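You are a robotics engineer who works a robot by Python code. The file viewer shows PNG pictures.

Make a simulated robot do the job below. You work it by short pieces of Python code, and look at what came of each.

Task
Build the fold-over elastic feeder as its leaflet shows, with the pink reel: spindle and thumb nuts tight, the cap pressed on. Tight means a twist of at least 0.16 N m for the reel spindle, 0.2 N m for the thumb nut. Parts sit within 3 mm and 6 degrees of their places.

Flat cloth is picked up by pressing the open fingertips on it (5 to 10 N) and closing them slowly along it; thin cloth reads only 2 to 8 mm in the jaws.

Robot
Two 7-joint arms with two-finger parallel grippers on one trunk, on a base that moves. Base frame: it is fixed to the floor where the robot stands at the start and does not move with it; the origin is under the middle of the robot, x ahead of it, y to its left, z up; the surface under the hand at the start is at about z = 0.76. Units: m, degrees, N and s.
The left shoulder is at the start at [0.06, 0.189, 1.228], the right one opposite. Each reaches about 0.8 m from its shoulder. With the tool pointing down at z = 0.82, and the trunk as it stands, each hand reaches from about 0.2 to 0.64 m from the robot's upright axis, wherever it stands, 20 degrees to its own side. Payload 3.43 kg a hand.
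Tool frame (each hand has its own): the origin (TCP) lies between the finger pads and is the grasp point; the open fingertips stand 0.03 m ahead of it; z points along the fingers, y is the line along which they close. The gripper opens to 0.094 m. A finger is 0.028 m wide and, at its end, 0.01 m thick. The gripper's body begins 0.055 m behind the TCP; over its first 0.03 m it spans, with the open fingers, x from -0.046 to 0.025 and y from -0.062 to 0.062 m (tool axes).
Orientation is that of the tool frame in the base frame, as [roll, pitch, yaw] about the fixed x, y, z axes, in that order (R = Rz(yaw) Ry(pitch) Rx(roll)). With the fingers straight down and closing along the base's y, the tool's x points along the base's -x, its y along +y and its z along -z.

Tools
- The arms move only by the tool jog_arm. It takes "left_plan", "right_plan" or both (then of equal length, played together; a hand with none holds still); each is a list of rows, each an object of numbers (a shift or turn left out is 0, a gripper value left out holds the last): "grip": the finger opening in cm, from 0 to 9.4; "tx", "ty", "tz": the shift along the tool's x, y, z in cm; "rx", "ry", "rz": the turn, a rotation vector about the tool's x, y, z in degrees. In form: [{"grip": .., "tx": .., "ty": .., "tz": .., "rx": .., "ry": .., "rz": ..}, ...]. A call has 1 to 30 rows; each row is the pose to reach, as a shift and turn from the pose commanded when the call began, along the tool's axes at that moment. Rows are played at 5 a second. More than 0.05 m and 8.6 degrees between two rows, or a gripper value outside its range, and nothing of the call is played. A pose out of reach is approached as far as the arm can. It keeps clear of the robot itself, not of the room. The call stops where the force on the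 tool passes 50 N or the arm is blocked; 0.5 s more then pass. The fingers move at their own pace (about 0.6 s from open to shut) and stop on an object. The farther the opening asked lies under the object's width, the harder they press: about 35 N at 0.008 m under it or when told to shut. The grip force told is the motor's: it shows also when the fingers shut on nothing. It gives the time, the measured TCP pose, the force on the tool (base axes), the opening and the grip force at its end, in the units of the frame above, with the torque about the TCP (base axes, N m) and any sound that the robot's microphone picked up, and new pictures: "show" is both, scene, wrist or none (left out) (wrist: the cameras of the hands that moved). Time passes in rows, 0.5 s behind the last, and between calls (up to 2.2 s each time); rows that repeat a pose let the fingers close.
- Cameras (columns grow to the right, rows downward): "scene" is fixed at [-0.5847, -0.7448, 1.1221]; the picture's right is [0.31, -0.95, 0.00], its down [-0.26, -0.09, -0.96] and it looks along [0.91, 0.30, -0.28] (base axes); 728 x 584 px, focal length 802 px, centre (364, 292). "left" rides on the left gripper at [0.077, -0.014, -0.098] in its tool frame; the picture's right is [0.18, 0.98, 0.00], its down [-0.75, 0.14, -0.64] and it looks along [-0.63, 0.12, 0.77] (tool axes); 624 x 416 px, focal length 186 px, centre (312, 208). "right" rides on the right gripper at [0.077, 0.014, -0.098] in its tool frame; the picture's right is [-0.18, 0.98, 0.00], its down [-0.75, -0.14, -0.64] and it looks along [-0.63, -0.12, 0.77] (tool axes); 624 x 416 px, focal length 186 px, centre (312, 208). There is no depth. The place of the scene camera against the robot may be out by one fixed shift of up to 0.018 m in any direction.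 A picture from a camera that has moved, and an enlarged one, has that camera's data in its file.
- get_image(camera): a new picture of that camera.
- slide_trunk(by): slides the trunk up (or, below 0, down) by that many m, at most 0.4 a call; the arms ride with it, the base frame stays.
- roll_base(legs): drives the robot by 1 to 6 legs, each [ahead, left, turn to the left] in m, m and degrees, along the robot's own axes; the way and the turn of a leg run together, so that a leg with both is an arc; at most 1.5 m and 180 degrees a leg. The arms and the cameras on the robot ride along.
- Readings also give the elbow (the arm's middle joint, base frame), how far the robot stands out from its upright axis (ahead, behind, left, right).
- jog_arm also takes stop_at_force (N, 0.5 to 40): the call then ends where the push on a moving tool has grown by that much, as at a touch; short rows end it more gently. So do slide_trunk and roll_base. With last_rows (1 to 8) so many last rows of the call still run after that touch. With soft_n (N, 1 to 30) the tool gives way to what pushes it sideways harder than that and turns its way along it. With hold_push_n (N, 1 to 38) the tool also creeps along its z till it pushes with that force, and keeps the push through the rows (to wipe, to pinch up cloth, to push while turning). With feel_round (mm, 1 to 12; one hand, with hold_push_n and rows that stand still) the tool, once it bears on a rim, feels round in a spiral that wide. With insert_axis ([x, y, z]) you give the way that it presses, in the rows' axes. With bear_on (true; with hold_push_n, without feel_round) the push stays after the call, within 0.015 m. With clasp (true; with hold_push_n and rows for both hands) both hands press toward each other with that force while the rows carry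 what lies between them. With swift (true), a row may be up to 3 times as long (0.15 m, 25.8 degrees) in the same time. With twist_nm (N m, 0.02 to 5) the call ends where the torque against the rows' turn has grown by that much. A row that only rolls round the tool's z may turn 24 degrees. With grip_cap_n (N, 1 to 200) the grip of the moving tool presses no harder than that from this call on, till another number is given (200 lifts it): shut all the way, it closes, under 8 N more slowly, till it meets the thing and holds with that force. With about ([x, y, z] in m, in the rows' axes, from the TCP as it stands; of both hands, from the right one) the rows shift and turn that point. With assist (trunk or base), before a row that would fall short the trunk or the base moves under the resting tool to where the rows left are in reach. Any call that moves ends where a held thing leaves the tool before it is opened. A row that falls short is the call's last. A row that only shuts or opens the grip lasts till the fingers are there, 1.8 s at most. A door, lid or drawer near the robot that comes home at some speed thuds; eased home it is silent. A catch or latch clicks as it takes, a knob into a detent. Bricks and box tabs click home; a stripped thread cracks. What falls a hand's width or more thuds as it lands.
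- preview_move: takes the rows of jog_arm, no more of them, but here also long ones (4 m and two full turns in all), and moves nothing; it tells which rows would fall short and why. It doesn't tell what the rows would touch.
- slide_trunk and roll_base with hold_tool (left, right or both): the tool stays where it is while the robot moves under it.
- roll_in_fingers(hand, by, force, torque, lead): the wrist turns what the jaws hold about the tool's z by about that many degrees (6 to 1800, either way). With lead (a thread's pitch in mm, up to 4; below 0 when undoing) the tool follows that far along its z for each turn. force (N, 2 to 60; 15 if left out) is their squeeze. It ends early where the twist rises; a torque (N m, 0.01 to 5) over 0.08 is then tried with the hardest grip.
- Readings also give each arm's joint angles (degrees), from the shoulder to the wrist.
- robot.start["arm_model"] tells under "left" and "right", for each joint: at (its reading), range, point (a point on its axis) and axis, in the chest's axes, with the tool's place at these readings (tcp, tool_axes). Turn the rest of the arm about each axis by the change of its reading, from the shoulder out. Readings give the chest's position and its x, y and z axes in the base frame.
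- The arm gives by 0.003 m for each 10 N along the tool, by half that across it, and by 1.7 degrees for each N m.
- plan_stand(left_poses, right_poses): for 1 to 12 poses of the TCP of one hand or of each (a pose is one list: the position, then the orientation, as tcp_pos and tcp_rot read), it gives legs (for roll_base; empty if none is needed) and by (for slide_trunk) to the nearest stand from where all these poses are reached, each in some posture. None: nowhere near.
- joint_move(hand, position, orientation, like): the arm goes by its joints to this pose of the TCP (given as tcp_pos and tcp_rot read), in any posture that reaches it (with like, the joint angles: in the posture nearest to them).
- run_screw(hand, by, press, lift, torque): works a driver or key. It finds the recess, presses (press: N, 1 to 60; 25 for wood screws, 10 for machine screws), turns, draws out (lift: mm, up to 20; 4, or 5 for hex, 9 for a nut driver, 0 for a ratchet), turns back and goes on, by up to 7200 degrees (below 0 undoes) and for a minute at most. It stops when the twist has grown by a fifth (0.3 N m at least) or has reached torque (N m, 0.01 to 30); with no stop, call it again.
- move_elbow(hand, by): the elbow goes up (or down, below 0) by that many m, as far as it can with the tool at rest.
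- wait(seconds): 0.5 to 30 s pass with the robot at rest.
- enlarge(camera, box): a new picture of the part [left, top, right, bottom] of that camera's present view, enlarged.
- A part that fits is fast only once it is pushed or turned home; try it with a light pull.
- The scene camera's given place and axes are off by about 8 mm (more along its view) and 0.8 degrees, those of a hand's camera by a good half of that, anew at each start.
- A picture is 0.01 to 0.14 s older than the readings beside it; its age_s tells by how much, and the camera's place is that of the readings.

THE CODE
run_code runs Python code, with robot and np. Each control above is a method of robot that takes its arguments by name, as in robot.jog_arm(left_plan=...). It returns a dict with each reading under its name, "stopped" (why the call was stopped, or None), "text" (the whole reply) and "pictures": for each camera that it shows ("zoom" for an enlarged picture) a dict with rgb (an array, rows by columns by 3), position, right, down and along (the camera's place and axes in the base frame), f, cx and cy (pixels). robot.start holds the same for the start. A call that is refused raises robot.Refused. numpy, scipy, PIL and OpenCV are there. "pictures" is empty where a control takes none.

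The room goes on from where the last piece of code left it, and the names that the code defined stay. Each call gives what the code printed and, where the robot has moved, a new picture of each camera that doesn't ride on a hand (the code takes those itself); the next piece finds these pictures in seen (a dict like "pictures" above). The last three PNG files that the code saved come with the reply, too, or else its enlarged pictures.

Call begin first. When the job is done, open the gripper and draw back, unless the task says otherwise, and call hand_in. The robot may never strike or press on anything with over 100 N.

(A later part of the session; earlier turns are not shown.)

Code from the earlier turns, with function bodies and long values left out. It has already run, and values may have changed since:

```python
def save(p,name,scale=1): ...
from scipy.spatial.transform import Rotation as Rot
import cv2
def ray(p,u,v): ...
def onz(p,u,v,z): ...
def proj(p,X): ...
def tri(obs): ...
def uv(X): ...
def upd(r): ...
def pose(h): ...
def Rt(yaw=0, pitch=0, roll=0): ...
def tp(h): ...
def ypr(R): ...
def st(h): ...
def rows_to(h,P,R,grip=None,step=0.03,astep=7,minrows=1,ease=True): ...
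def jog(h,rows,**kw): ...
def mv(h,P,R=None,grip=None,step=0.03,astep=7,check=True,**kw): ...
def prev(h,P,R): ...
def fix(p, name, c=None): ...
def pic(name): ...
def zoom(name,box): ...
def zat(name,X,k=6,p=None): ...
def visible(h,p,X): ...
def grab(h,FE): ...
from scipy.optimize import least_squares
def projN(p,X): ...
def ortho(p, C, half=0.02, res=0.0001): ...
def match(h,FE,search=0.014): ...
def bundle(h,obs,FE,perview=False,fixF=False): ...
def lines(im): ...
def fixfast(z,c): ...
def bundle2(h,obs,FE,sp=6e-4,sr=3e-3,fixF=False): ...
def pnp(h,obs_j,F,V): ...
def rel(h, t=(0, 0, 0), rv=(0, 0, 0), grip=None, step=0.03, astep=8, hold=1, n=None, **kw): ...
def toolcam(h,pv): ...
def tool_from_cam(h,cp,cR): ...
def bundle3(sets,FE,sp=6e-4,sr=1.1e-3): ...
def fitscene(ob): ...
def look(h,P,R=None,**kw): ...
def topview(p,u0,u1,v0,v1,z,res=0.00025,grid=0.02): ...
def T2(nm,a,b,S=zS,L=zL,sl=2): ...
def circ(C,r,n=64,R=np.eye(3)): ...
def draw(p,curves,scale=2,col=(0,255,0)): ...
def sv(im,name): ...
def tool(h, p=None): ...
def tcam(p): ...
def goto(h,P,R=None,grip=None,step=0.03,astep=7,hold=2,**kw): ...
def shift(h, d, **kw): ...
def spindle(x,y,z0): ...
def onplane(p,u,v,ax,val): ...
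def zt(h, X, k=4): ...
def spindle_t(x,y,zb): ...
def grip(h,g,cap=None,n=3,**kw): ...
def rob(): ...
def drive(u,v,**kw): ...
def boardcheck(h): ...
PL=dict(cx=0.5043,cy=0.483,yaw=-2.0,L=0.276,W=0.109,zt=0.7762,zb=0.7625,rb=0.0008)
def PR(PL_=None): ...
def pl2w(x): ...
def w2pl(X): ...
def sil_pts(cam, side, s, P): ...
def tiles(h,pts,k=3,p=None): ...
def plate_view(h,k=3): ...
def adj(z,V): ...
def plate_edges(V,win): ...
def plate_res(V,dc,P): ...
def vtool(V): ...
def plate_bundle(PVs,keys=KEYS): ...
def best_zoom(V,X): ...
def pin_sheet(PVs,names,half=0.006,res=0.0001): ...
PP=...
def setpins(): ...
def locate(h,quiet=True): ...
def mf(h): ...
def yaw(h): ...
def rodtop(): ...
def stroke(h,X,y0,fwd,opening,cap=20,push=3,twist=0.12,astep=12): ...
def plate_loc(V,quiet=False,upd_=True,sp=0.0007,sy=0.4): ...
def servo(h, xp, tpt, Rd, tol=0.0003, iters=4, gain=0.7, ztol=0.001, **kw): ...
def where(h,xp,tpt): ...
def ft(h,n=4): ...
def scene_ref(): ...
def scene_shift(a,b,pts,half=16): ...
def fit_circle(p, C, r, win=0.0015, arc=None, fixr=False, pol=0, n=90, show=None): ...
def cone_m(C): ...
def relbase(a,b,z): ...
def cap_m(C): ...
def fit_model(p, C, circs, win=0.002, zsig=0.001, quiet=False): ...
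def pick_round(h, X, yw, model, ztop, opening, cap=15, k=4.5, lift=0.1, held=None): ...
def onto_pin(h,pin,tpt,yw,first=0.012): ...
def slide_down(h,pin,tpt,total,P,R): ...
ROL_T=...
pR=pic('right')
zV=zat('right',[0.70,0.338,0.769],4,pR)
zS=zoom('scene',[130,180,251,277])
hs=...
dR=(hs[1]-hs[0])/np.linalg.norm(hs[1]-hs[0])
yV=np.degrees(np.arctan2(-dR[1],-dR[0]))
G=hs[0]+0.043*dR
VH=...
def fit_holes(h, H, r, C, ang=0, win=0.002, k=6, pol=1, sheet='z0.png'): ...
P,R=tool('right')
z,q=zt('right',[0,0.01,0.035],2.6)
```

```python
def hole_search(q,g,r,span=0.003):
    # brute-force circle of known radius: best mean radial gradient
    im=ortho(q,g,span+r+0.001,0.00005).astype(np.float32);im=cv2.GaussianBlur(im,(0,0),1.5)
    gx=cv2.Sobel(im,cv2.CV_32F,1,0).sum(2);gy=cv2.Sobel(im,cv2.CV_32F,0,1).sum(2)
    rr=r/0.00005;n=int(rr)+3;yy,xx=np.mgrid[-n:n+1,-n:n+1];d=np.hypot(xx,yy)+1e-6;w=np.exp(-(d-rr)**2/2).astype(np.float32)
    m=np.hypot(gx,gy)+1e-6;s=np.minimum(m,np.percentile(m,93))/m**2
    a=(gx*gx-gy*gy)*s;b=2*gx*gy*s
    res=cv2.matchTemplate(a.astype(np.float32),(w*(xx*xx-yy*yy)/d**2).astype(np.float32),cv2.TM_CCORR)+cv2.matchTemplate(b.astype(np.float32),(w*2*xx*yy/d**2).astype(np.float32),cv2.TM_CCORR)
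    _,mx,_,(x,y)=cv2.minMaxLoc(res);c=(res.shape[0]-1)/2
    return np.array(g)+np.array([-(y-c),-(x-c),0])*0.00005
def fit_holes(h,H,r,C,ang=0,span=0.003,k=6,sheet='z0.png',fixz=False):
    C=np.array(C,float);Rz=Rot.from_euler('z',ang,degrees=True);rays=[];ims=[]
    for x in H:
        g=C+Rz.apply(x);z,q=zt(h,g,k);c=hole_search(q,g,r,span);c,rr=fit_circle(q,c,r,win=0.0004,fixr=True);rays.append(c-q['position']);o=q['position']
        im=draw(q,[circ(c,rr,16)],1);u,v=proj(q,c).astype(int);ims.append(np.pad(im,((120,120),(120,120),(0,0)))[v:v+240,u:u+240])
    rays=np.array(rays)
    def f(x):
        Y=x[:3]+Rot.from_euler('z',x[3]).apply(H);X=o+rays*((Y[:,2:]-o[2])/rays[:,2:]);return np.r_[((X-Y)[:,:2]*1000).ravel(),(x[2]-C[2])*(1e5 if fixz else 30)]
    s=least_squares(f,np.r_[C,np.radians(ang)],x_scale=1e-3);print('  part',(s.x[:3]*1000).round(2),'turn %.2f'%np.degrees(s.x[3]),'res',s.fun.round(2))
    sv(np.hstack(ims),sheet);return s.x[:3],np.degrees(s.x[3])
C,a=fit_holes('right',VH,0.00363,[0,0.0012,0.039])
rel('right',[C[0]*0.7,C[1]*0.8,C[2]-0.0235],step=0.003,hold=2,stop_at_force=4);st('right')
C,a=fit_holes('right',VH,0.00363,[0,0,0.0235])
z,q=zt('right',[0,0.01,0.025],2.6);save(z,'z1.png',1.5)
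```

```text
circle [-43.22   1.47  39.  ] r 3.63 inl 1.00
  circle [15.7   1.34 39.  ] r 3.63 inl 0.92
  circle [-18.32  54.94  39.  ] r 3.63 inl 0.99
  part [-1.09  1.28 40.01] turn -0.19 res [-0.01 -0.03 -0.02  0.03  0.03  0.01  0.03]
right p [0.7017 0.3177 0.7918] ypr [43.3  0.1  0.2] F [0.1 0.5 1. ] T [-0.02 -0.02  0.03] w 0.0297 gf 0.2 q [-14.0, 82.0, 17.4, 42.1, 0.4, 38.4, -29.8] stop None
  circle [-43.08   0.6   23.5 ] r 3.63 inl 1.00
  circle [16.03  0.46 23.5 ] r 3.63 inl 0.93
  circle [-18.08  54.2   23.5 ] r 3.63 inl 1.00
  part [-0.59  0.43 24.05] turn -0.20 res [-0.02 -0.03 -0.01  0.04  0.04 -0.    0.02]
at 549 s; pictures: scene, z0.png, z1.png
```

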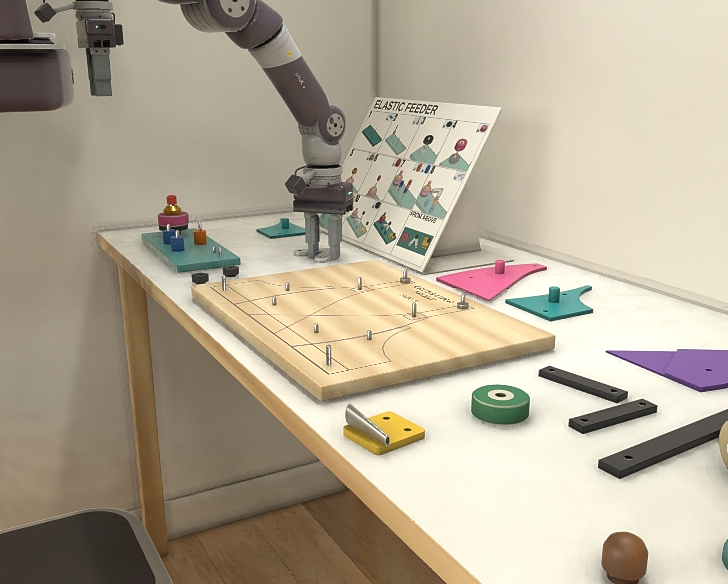

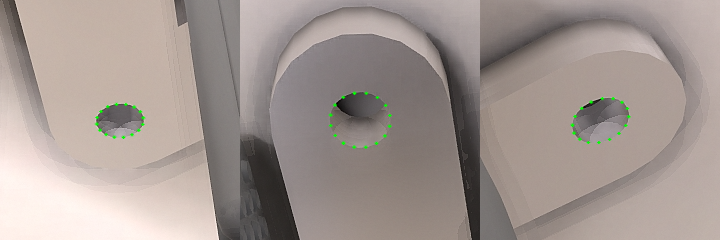

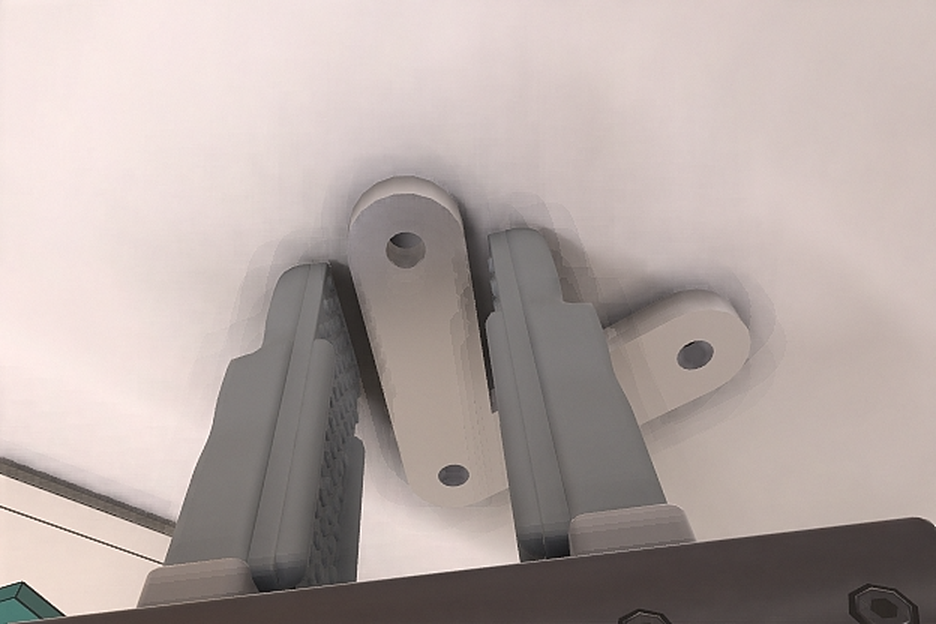

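```python
rel('right',[0,0.0002,0.0006],n=1,hold=2,stop_at_force=4)
grip('right',0,cap=25,n=4)
rel('right',[0,0,-0.02],step=0.006);st('right')
rel('right',[0,0,-0.09],step=0.02);st('right')
C,a=fit_holes('right',VH,0.00363,[-0.0005,0,0.0235])
z,q=zt('right',[0,0.01,0.025],2.6);save(z,'z1.png',1.2)
P,R=tool('right');zS=zat('scene',P+[0,0,-0.02],6);Vp=(C+Rot.from_euler('z',a,degrees=True).apply(VH))
sv(draw(zS,[circ(v,0.00363,12)@R.T+P for v in Vp]+[circ(v+[0,0,0.008],0.011,24)@R.T+P for v in Vp],1.5),'z2.png')
```

```text
right p [0.7023 0.3185 0.7907] ypr [43.4 -0.   0.2] F [0.7 1.  0. ] T [-0.01 -0.04  0.02] w 0.0214 gf 21.1 q [-14.1, 82.4, 17.2, 41.8, 0.3, 38.7, -29.7] stop None
right p [0.7026 0.3179 0.8126] ypr [43.3 -0.1  0.2] F [ 0.4  0.3 -0.7] T [ 0.01 -0.01  0.03] w 0.0214 gf 21.2 q [-14.1, 77.7, 18.7, 45.2, 0.3, 38.5, -29.6] stop None
right p [0.7008 0.3184 0.9018] ypr [43.3 -0.   0.2] F [0.1 0.9 0.1] T [0.   0.01 0.  ] w 0.0214 gf 20.7 q [-14.1, 60.8, 21.8, 56.7, 0.2, 40.8, -29.6] stop None
  circle [-43.37   0.33  23.5 ] r 3.63 inl 1.00
  circle [16.18  0.14 23.5 ] r 3.63 inl 1.00
  circle [-18.15  54.34  23.5 ] r 3.63 inl 0.84
  part [ 0.04  0.22 23.11] turn -0.24 res [-0.02 -0.03 -0.02  0.03  0.03  0.   -0.01]
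at 553 s; pictures: scene, z0.png, z1.png, z2.png
```

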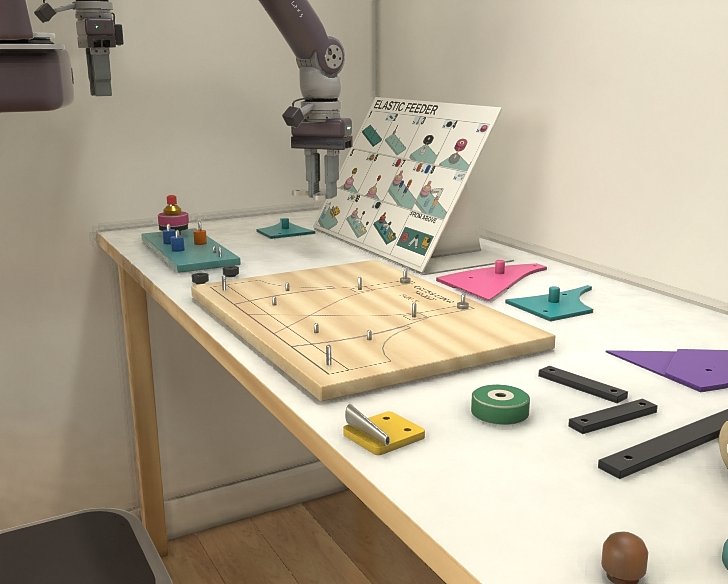

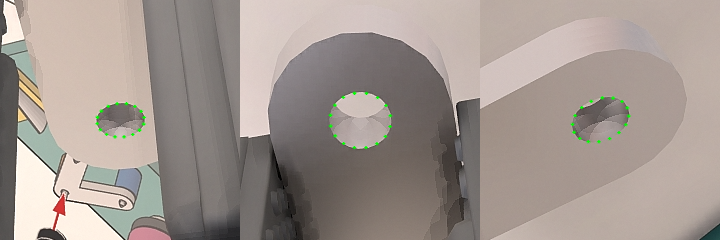

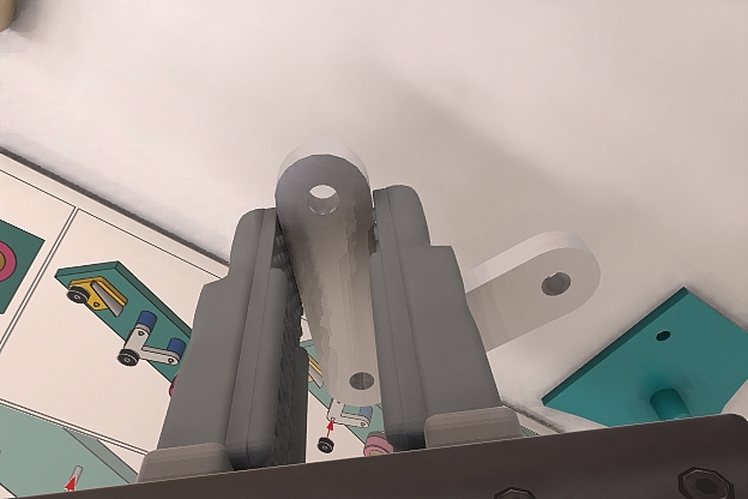

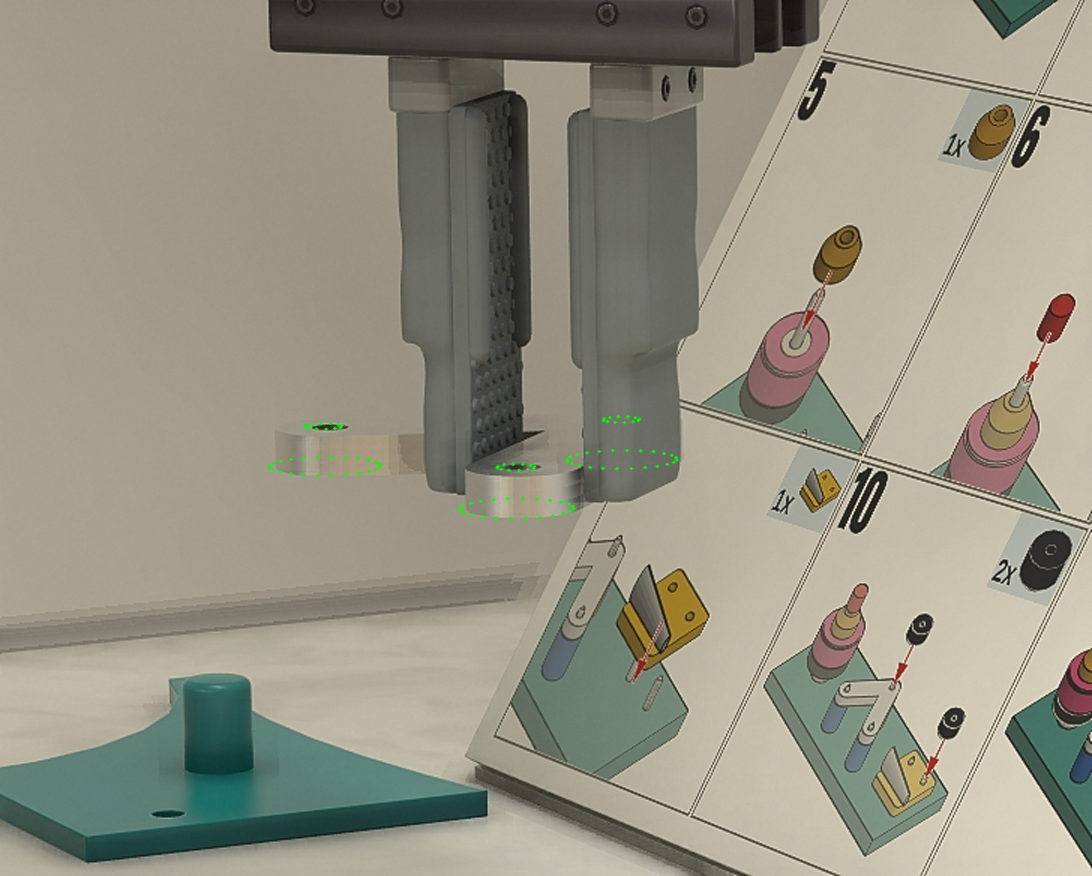

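```python
VT=Vp.mean(0)+[0,0,0.008];aV=a
RV=lambda: Rt(32.62+PL['yaw']+aV)
cen=np.mean([PP[k] for k in('pinB','pinR','pinL')],0);cen[2]=0.042
def holes_err(P,R,pts,names):
    print('   holes',[((P+R@x-pl2w(PP[n]))*1000).round(2) for x,n in zip(pts,names)])
G=pl2w(cen)-RV()@VT
goto('right',[G[0],G[1],0.90],RV(),step=0.02)
goto('right',G+[0,0,0.012],RV(),step=0.01,stop_at_force=4);st('right')
P,R,V=servo('right',cen+[0,0,0.003],VT,RV,iters=5)
holes_err(P,R,Vp+[0,0,0.008],['pinB','pinR','pinL'])
z,q=zt('right',[0,0.01,0.025],2.6);save(z,'z1.png',1.2)
zS=zoom('scene',[130,180,251,277]);save(zS,'z2.png',1.5)
```

```text
right p [0.4901 0.4584 0.8616] ypr [30.1  0.1 -0.1] F [-0.3 -0.8 -0.6] T [-0.01 -0.01 -0.02] w 0.0214 gf 21.3 q [-43.6, 45.7, 39.2, 79.4, -0.3, 15.6, 13.6] stop None
  err mm [ 1.07 -0.47 -9.36] rot [-0.06  0.15 -0.44] n [90, 43, 40, 14] mad 0.023 yaw -1.83
  err mm [-0.33  0.74 -0.11] rot [0.16 0.38 0.03] n [90, 42, 40, 14] mad 0.019 yaw -1.85
  err mm [ 0.13  0.01 -0.03] rot [-0.15 -0.12  0.02] n [90, 43, 40, 14] mad 0.019 yaw -1.86
   holes [array([-0.13,  0.01,  3.01]), array([-0.12, -0.01,  8.64]), array([-0.14, -0.01,  8.43])]
at 560 s; pictures: scene, z1.png, z2.png
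```

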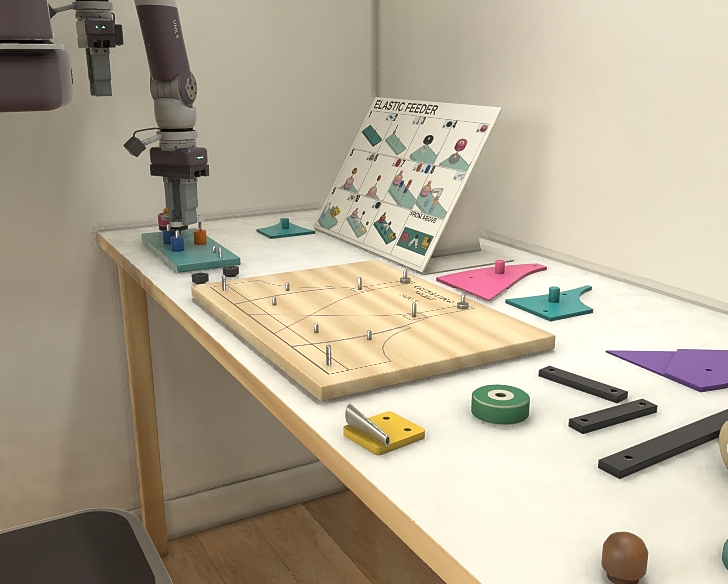

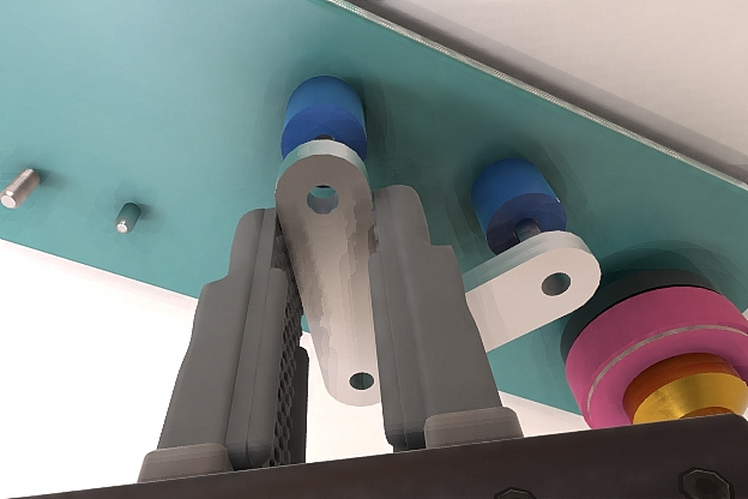

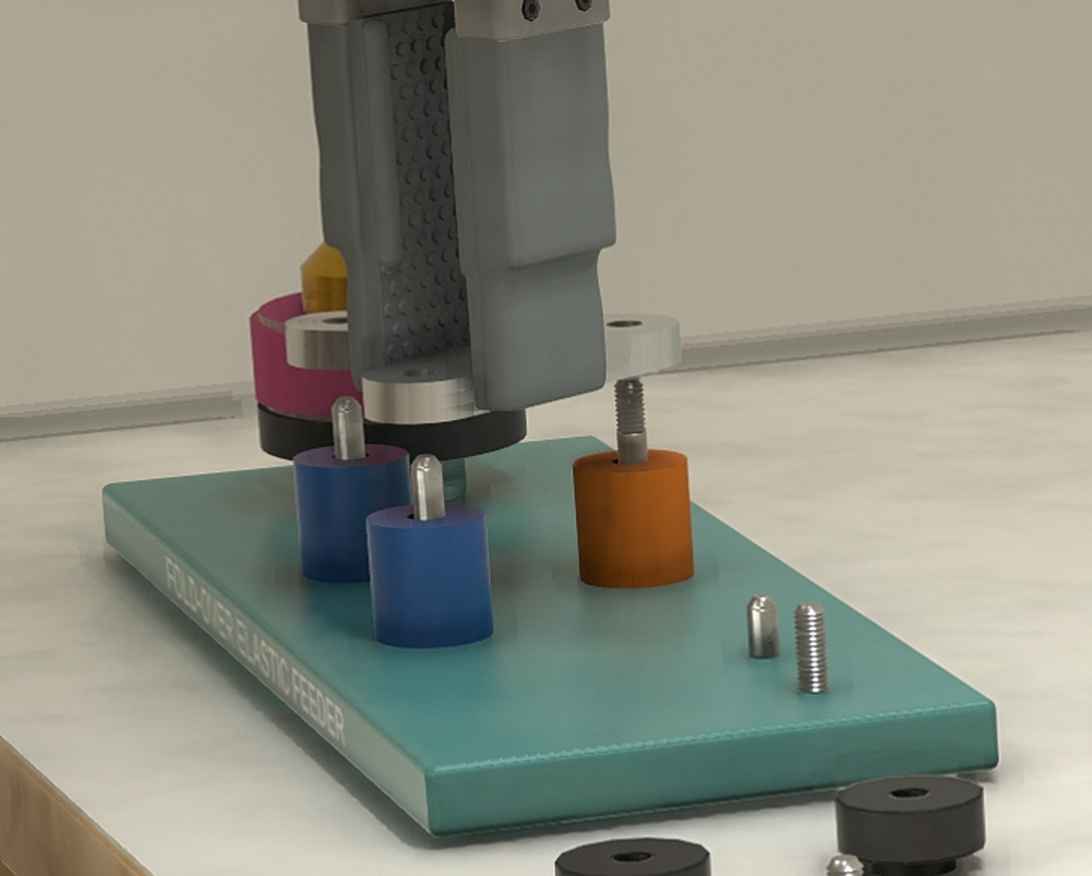

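```python
r=rel('right',[0,0,0.011],step=0.0007,hold=2,stop_at_force=3);st('right')
P,R,V=locate('right');holes_err(P,R,Vp+[0,0,0.008],['pinB','pinR','pinL'])
if not r['stopped']:
    r=rel('right',[0,0,0.012],step=0.0007,hold=2,stop_at_force=3);st('right')
    P,R,V=locate('right');holes_err(P,R,Vp+[0,0,0.008],['pinB','pinR','pinL'])
z,q=zt('right',[0,0.01,0.025],2.6);save(z,'z1.png',1.2)
zS=zoom('scene',[130,180,251,277]);save(zS,'z2.png',1.5)
```

```text
right p [0.4915 0.4594 0.8411] ypr [30.5 -0.3 -0.2] F [ 0.1 -0.1 -0.3] T [-0.03 -0.01 -0.04] w 0.0214 gf 20.9 q [-43.5, 49.5, 39.0, 76.6, -0.4, 15.1, 13.1] stop None
   holes [array([-0.38,  0.36, -7.38]), array([-0.36,  0.33, -1.75]), array([-0.4 ,  0.33, -1.98])]
  >> stopped in row 16 (right hand): the force on the tool changed by as much as was asked; the commanded pose now lies on the row's line, as far along as the tool got
right p [0.4914 0.4599 0.8326] ypr [30.5 -0.2 -0.1] F [0.5 0.3 0.3] T [-0.01  0.02 -0.03] w 0.0214 gf 21.0 q [-43.5, 51.3, 38.9, 75.3, -0.3, 14.7, 13.0] stop stopped in row 16 (right hand): the force on the tool changed by as much as was asked; the commanded pose now lies on the row's line, as far along as the tool got
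   holes [array([ -0.  ,   0.49, -17.  ]), array([  0.02,   0.47, -11.37]), array([ -0.01,   0.47, -11.59])]
at 568 s; pictures: scene, z1.png, z2.png
```

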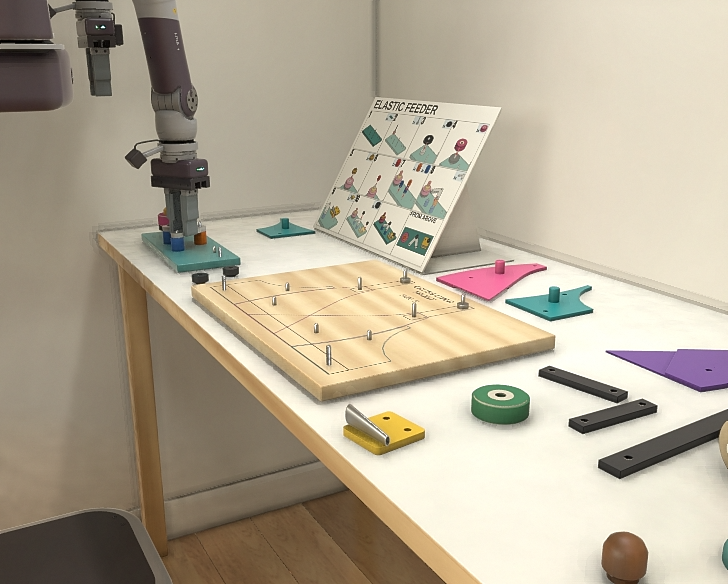

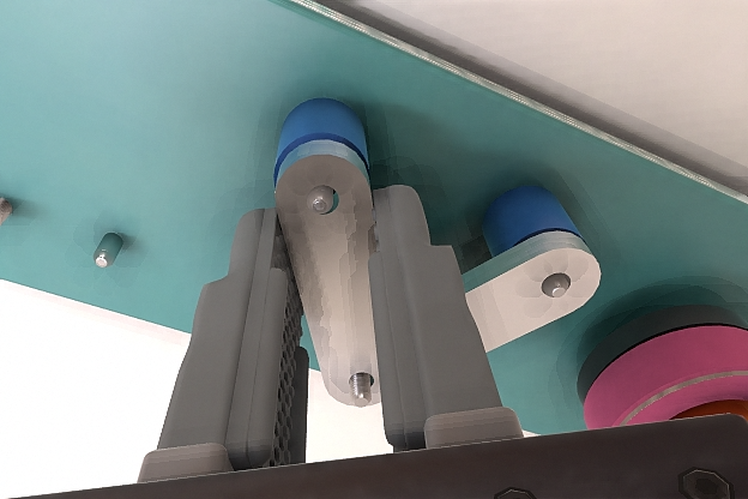

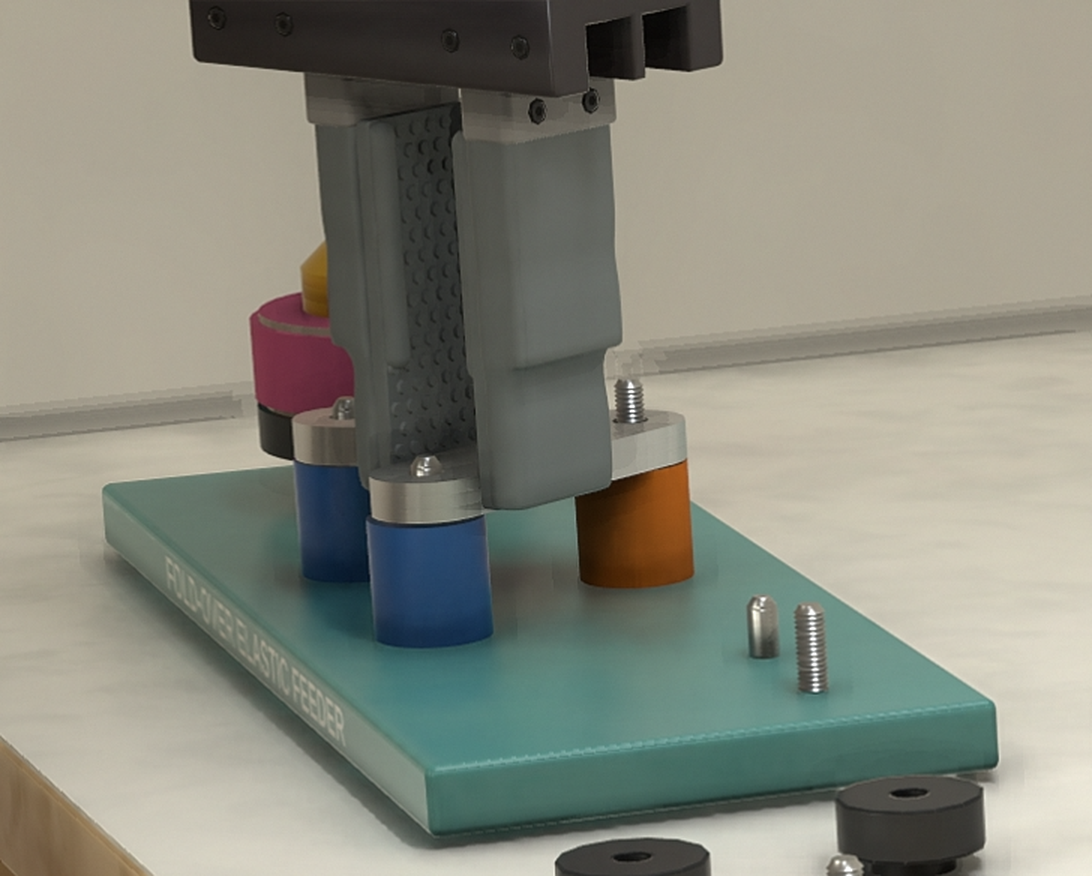

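```python
jog('right',[dict(grip=2.8)]*3)
rel('right',[0,0,-0.02],step=0.005);rel('right',[0,0,-0.10],step=0.02);st('right')
zS=zoom('scene',[130,180,251,277]);save(zS,'z2.png',1.2)
goto('right',relbase(0.42,-0.19,0.97),Rt(0));st('right')
drive(0.01,-0.15)
goto('right',[0.47,-0.335,0.88],Rt(0),grip=7.5,step=0.02);st('right')
pR=pic('right');save(pR,'r.png',1.2)
zF=zat('right',[0.452,-0.335,0.769],3.6,pR)
sv(topview(zF,0.405,0.505,-0.385,-0.275,0.769,res=0.0001,grid=0.01),'t.png')
```

```text
right p [0.493  0.4583 0.953 ] ypr [30.6  0.2  0.1] F [-0.1  0.2  0.3] T [-0.01  0.01 -0.01] w 0.0284 gf 0.1 q [-43.3, 30.9, 36.7, 88.6, 0.2, 23.5, 12.4] stop None
right p [0.5712 0.1982 0.9677] ypr [-0.1 -0.2  0.1] F [ 0.1  0.5 -0.1] T [-0.04  0.01  0.  ] w 0.0284 gf 0.1 q [-0.5, 25.2, 38.0, 94.7, 0.1, 22.4, 0.5] stop None
robot (array([ 0.0109, -0.1494]), -0.8000000000000043) None [0.465, 0.246, 0.301, 0.261]
right p [ 0.4711 -0.3338  0.8795] ypr [-0.2 -0.   0. ] F [-0.8 -0.3 -0.2] T [-0.   -0.01  0.02] w 0.0752 gf 0.0 q [-1.4, 44.9, 36.8, 78.4, -0.1, 19.9, 1.1] stop None
at 580 s; pictures: scene, z2.png, r.png, t.png
```

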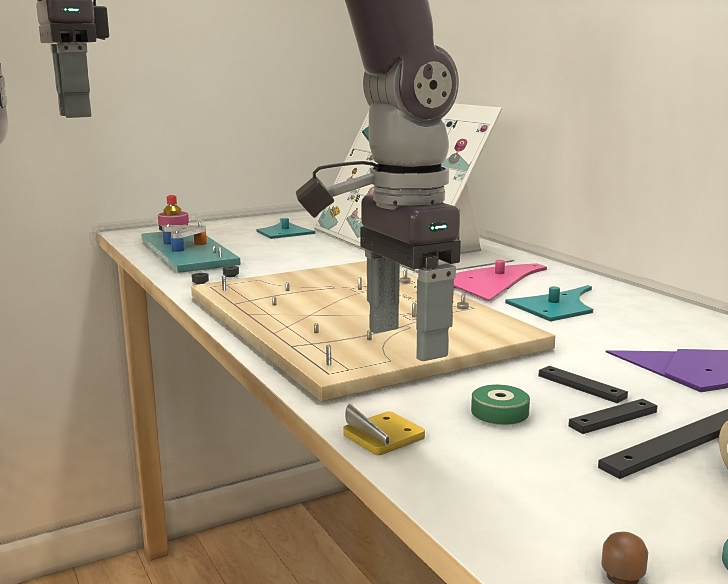

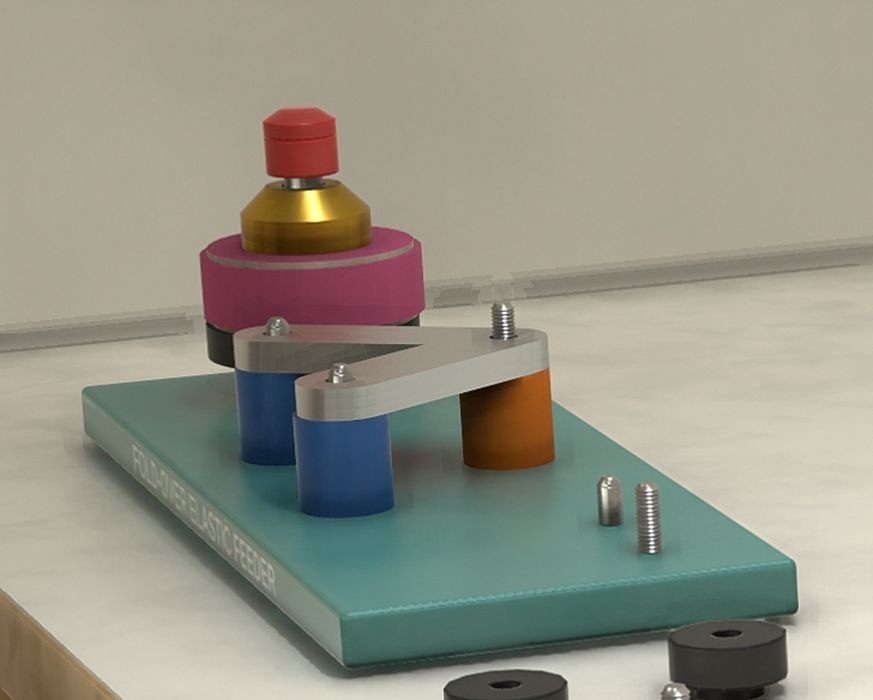

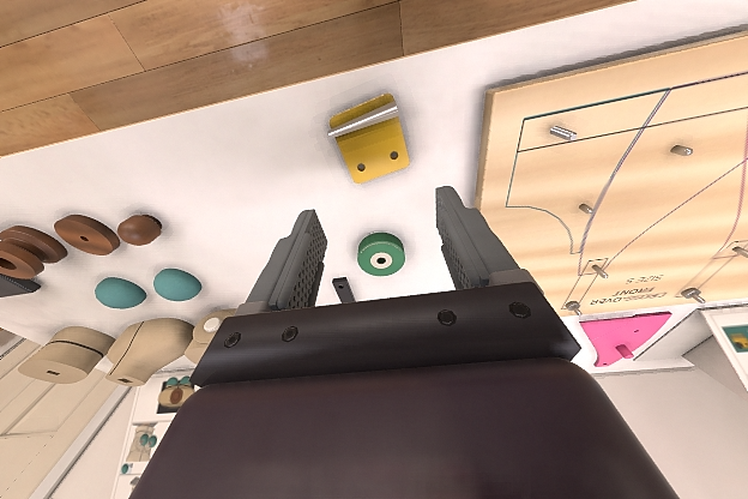

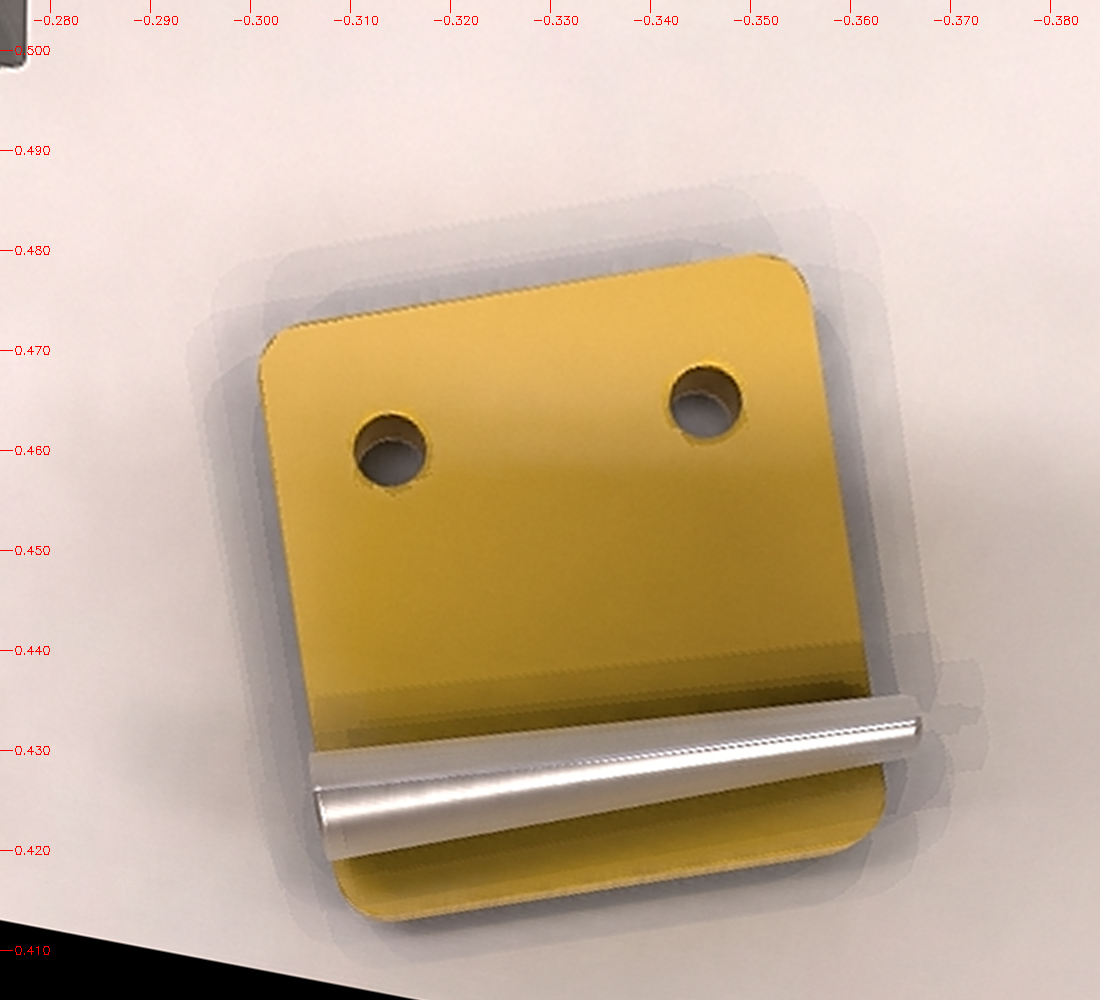

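```python
hs=[fit_circle(zF,g,0.00365,win=0.001,pol=1)[0] for g in([0.4599,-0.314,0.769],[0.4648,-0.3455,0.769])]
d=hs[0]-hs[1];yF=np.degrees(np.arctan2(-d[0],d[1]));G=(hs[0]+hs[1])/2+0.008*Rt(yF)[:,0];print(yF,G,np.linalg.norm(d))
FH=np.array([[-0.008,0.016,0],[-0.008,-0.016,0]])
goto('right',[G[0],G[1],0.85],Rt(yF),grip=7.0,step=0.01)
goto('right',[G[0],G[1],0.812],Rt(yF),step=0.008,stop_at_force=4);st('right')
P,R=tool('right');C,a=fit_holes('right',FH,0.00363,R.T@(G-P))
rel('right',[C[0]*0.7,C[1]*0.8,C[2]-0.0235],step=0.003,hold=2,stop_at_force=4);st('right')
C,a=fit_holes('right',FH,0.00363,[0,0,0.0235])
z,q=zt('right',[0.005,0.0,0.025],2.6);save(z,'z1.png',1.5)
zS=zoom('scene',[320,370,450,474]);save(zS,'z2.png',1.2)
```

```text
circle [ 459.97 -313.98  769.  ] r 3.63 inl 1.00
  circle [ 464.81 -345.5   769.  ] r 3.64 inl 0.89
8.727757320842072 [ 0.4545 -0.331   0.769 ] 0.031882965185350505
right p [ 0.4552 -0.3316  0.8107] ypr [ 9.   0.3 -0. ] F [-0.1  0.   0.5] T [-0.01  0.01  0.  ] w 0.0706 gf 0.1 q [-1.7, 55.2, 38.9, 72.6, 0.4, 12.9, -8.3] stop None
  circle [-7.38 15.39 41.36] r 3.63 inl 1.00
  circle [ -7.22 -16.51  41.36] r 3.63 inl 1.00
  part [ 0.45 -0.56 41.77] turn 0.30 res [ 0.   -0.   -0.    0.    0.01]
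right p [ 0.4554 -0.3334  0.7927] ypr [ 9.   0.3 -0. ] F [ 0.4  0.2 -0.6] T [-0.01 -0.01 -0.02] w 0.0706 gf 0.0 q [-1.6, 58.7, 38.5, 70.0, 0.4, 12.4, -8.5] stop None
  circle [-7.05 16.6  23.5 ] r 3.63 inl 1.00
  circle [ -6.87 -15.15  23.5 ] r 3.63 inl 1.00
  part [ 0.39  0.68 24.44] turn 0.31 res [ 0.   -0.   -0.    0.    0.03]
at 585 s; pictures: scene, z0.png, z1.png, z2.png
```

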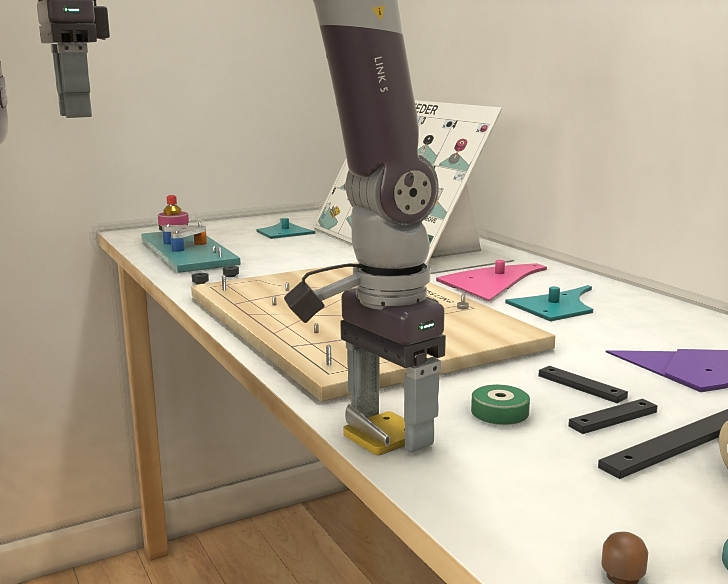

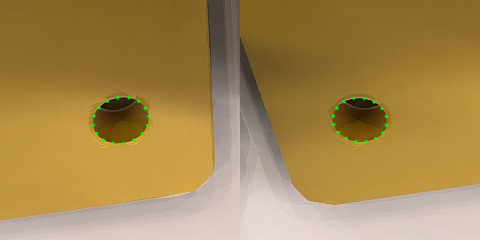

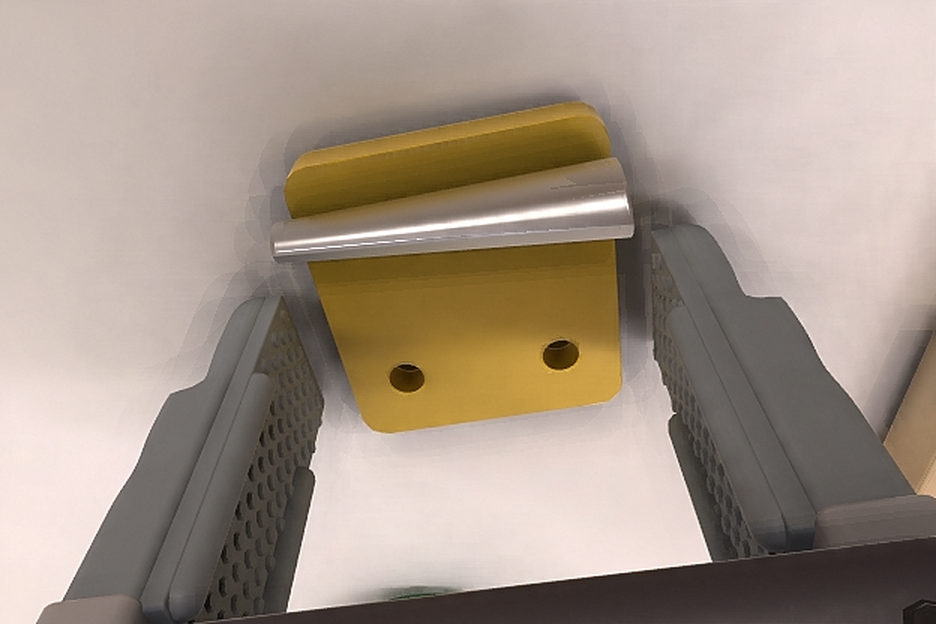

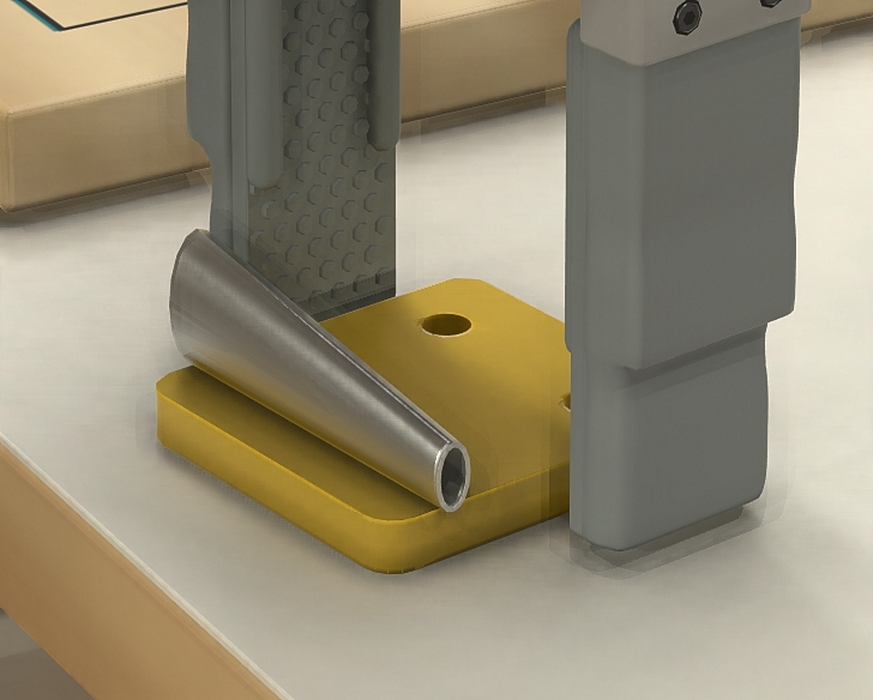

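```python
rel('right',[0,0.0003,0.0009],n=1,hold=2,stop_at_force=4)
grip('right',0,cap=25,n=4)
rel('right',[0,0,-0.02],step=0.006);st('right')
rel('right',[0,0,-0.12],step=0.02);st('right')
C,a=fit_holes('right',FH,0.00363,[0.0005,0,0.0235])
z,q=zt('right',[0.005,0,0.025],2.6);save(z,'z1.png',1.2)
P,R=tool('right');zS=zat('scene',P+[0,0,-0.02],6);Fp=(C+Rot.from_euler('z',a,degrees=True).apply(FH))
crn=np.array([[x,y,zz] for x in(-0.022,0.038) for y in(-0.028,0.028) for zz in(0,0.008)])+C
sv(draw(zS,[circ(v,0.00363,12)@R.T+P for v in Fp]+[crn@R.T+P],1.5),'z2.png')
```

```text
right p [ 0.4552 -0.3324  0.7917] ypr [ 9.2 -0.   0.1] F [ 0.3 -0.1  0.7] T [ 0.    0.   -0.03] w 0.0551 gf 21.2 q [-1.7, 58.9, 38.5, 69.9, 0.2, 12.6, -8.2] stop None
right p [ 0.4543 -0.3314  0.811 ] ypr [ 9.2 -0.   0.1] F [-1.5 -0.7 -0.3] T [-0.01  0.   -0.01] w 0.0551 gf 21.4 q [-1.7, 55.1, 38.8, 72.7, 0.2, 13.2, -8.3] stop None
right p [ 0.4533 -0.3297  0.9314] ypr [ 9.2 -0.   0.1] F [0.  0.6 0.4] T [-0.04 -0.02  0.03] w 0.0551 gf 20.6 q [-1.8, 34.0, 37.5, 86.9, 0.1, 21.5, -7.9] stop None
  circle [-7.86 16.24 23.5 ] r 3.63 inl 0.97
  circle [ -7.97 -15.76  23.5 ] r 3.63 inl 0.83
  part [ 0.08  0.21 23.51] turn -0.21 res [-0. -0.  0.  0.  0.]
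at 591 s; pictures: scene, z0.png, z1.png, z2.png
```

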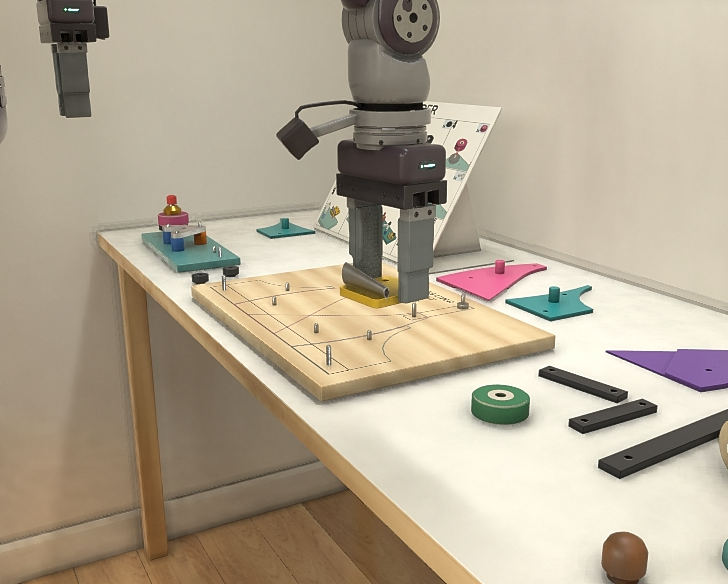

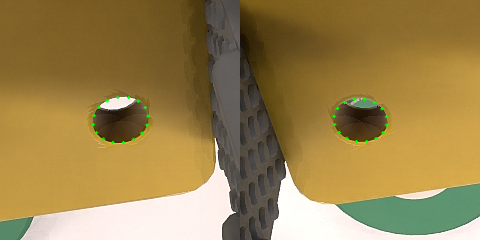

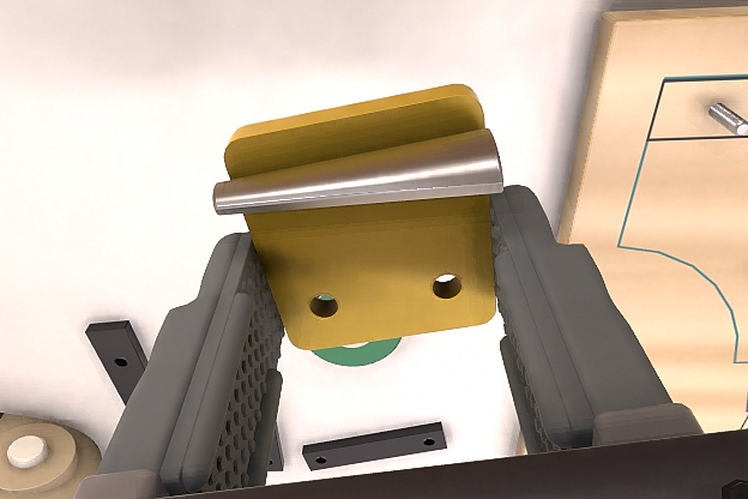

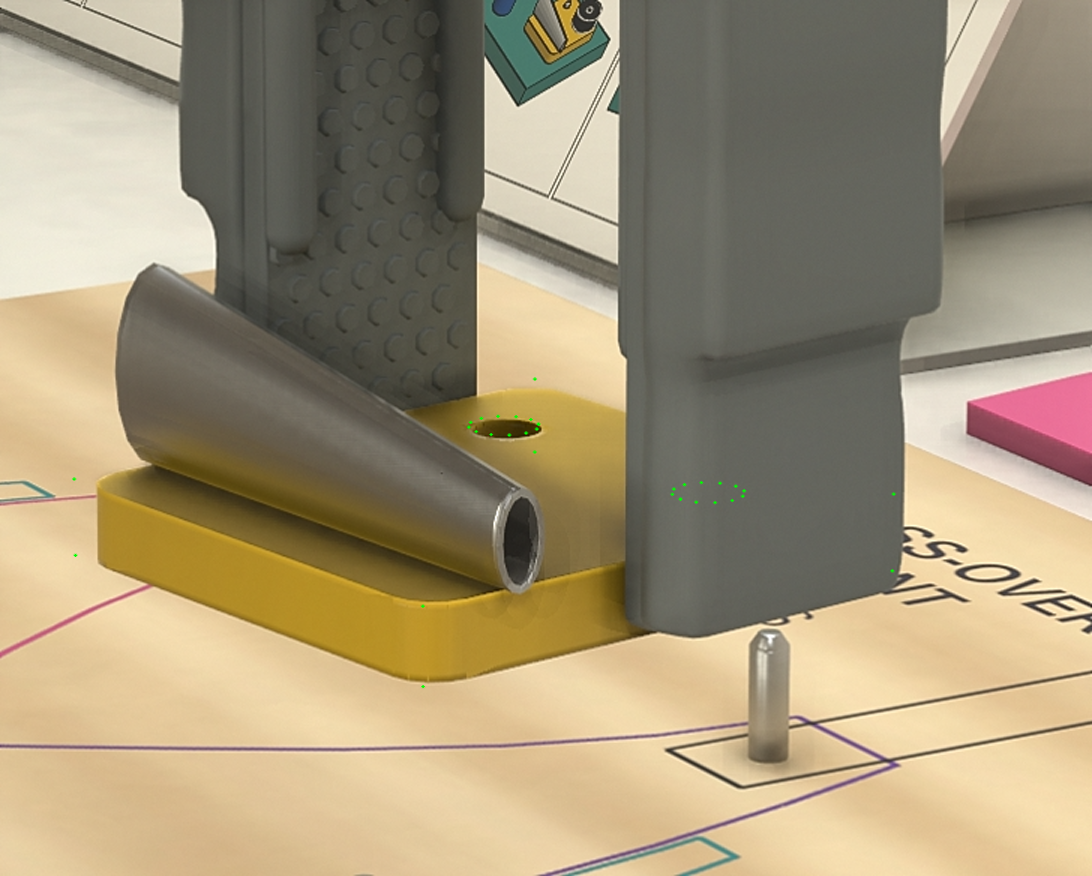

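```python
FT=Fp.mean(0)+[0,0,0.008];aF=a
drive(0.09,0.385);st('right');st('left')
RF=lambda: Rt(PL['yaw']+aF)
cen=np.array([0.026,-0.100,0.0175])
G=pl2w(cen)-RF()@FT
goto('right',[G[0],G[1],0.89],RF(),step=0.02)
goto('right',G+[0,0,0.014],RF(),step=0.01,stop_at_force=4);st('right')
C,a=fit_holes('right',FH,0.00363,C,aF,span=0.0015)
P,R,V=servo('right',cen+[0,0,0.003],FT,RF,iters=5)
holes_err(P,R,Fp+[0,0,0.008],['fp','ft'])
save(V['p'],'z1.png',1.5)
zS=zoom('scene',[150,190,271,287]);save(zS,'z2.png',1.5)
```

```text
robot (array([0.0852, 0.3858]), 0.29999999999999716) None [0.491, 0.246, 0.302, 0.26]
right p [0.5292 0.2097 0.9325] ypr [10.2  0.3  0.2] F [ 0.1  0.3 -0.6] T [ 0.01 -0.03  0.02] w 0.0551 gf 21.0 q [-1.7, 33.9, 37.6, 87.1, 0.6, 21.1, -8.5] stop None
left p [0.3348 0.6371 1.068 ] ypr [ 0.7  0.1 -0.1] F [-0.6 -0.3  0.2] T [-0.01  0.    0.01] w 0.0325 gf 0.0 q [18.8, -10.1, 34.5, 133.9, 0.3, 21.6, -18.8] stop None
right p [0.5212 0.3868 0.8375] ypr [-1.8  0.3  0.1] F [ 0.3 -0.3 -0.6] T [ 0.01 -0.03 -0.03] w 0.0551 gf 21.3 q [-27.0, 55.2, 34.4, 69.4, -0.5, 20.6, 29.8] stop None
  circle [-7.86 16.22 23.51] r 3.63 inl 0.98
  circle [ -7.96 -15.76  23.51] r 3.63 inl 0.88
  part [ 0.02  0.19 23.6 ] turn -0.17 res [-0. -0.  0.  0.  0.]
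  err mm [ -1.14  -1.86 -10.26] rot [0.04 0.3  0.22] n [61, 48, 19, 0] mad 0.016 yaw -1.90
  err mm [-0.28 -0.14 -0.99] rot [0.03 0.44 0.21] n [60, 48, 22, 0] mad 0.016 yaw -1.75
  err mm [-0.44  0.26  0.22] rot [ 0.2  -0.25  0.21] n [60, 49, 22, 0] mad 0.019 yaw -1.83
  err mm [ 0.15 -0.06  1.09] rot [ 0.18 -0.1   0.21] n [60, 48, 22, 0] mad 0.016 yaw -1.89
  err mm [ 0.07 -0.13 -0.25] rot [ 0.18 -0.12  0.2 ] n [60, 48, 22, 0] mad 0.016 yaw -1.87
   holes [array([-0.13,  0.13,  8.8 ]), array([-0.01,  0.13,  3.2 ])]
at 603 s; pictures: scene, z0.png, z1.png, z2.png
```

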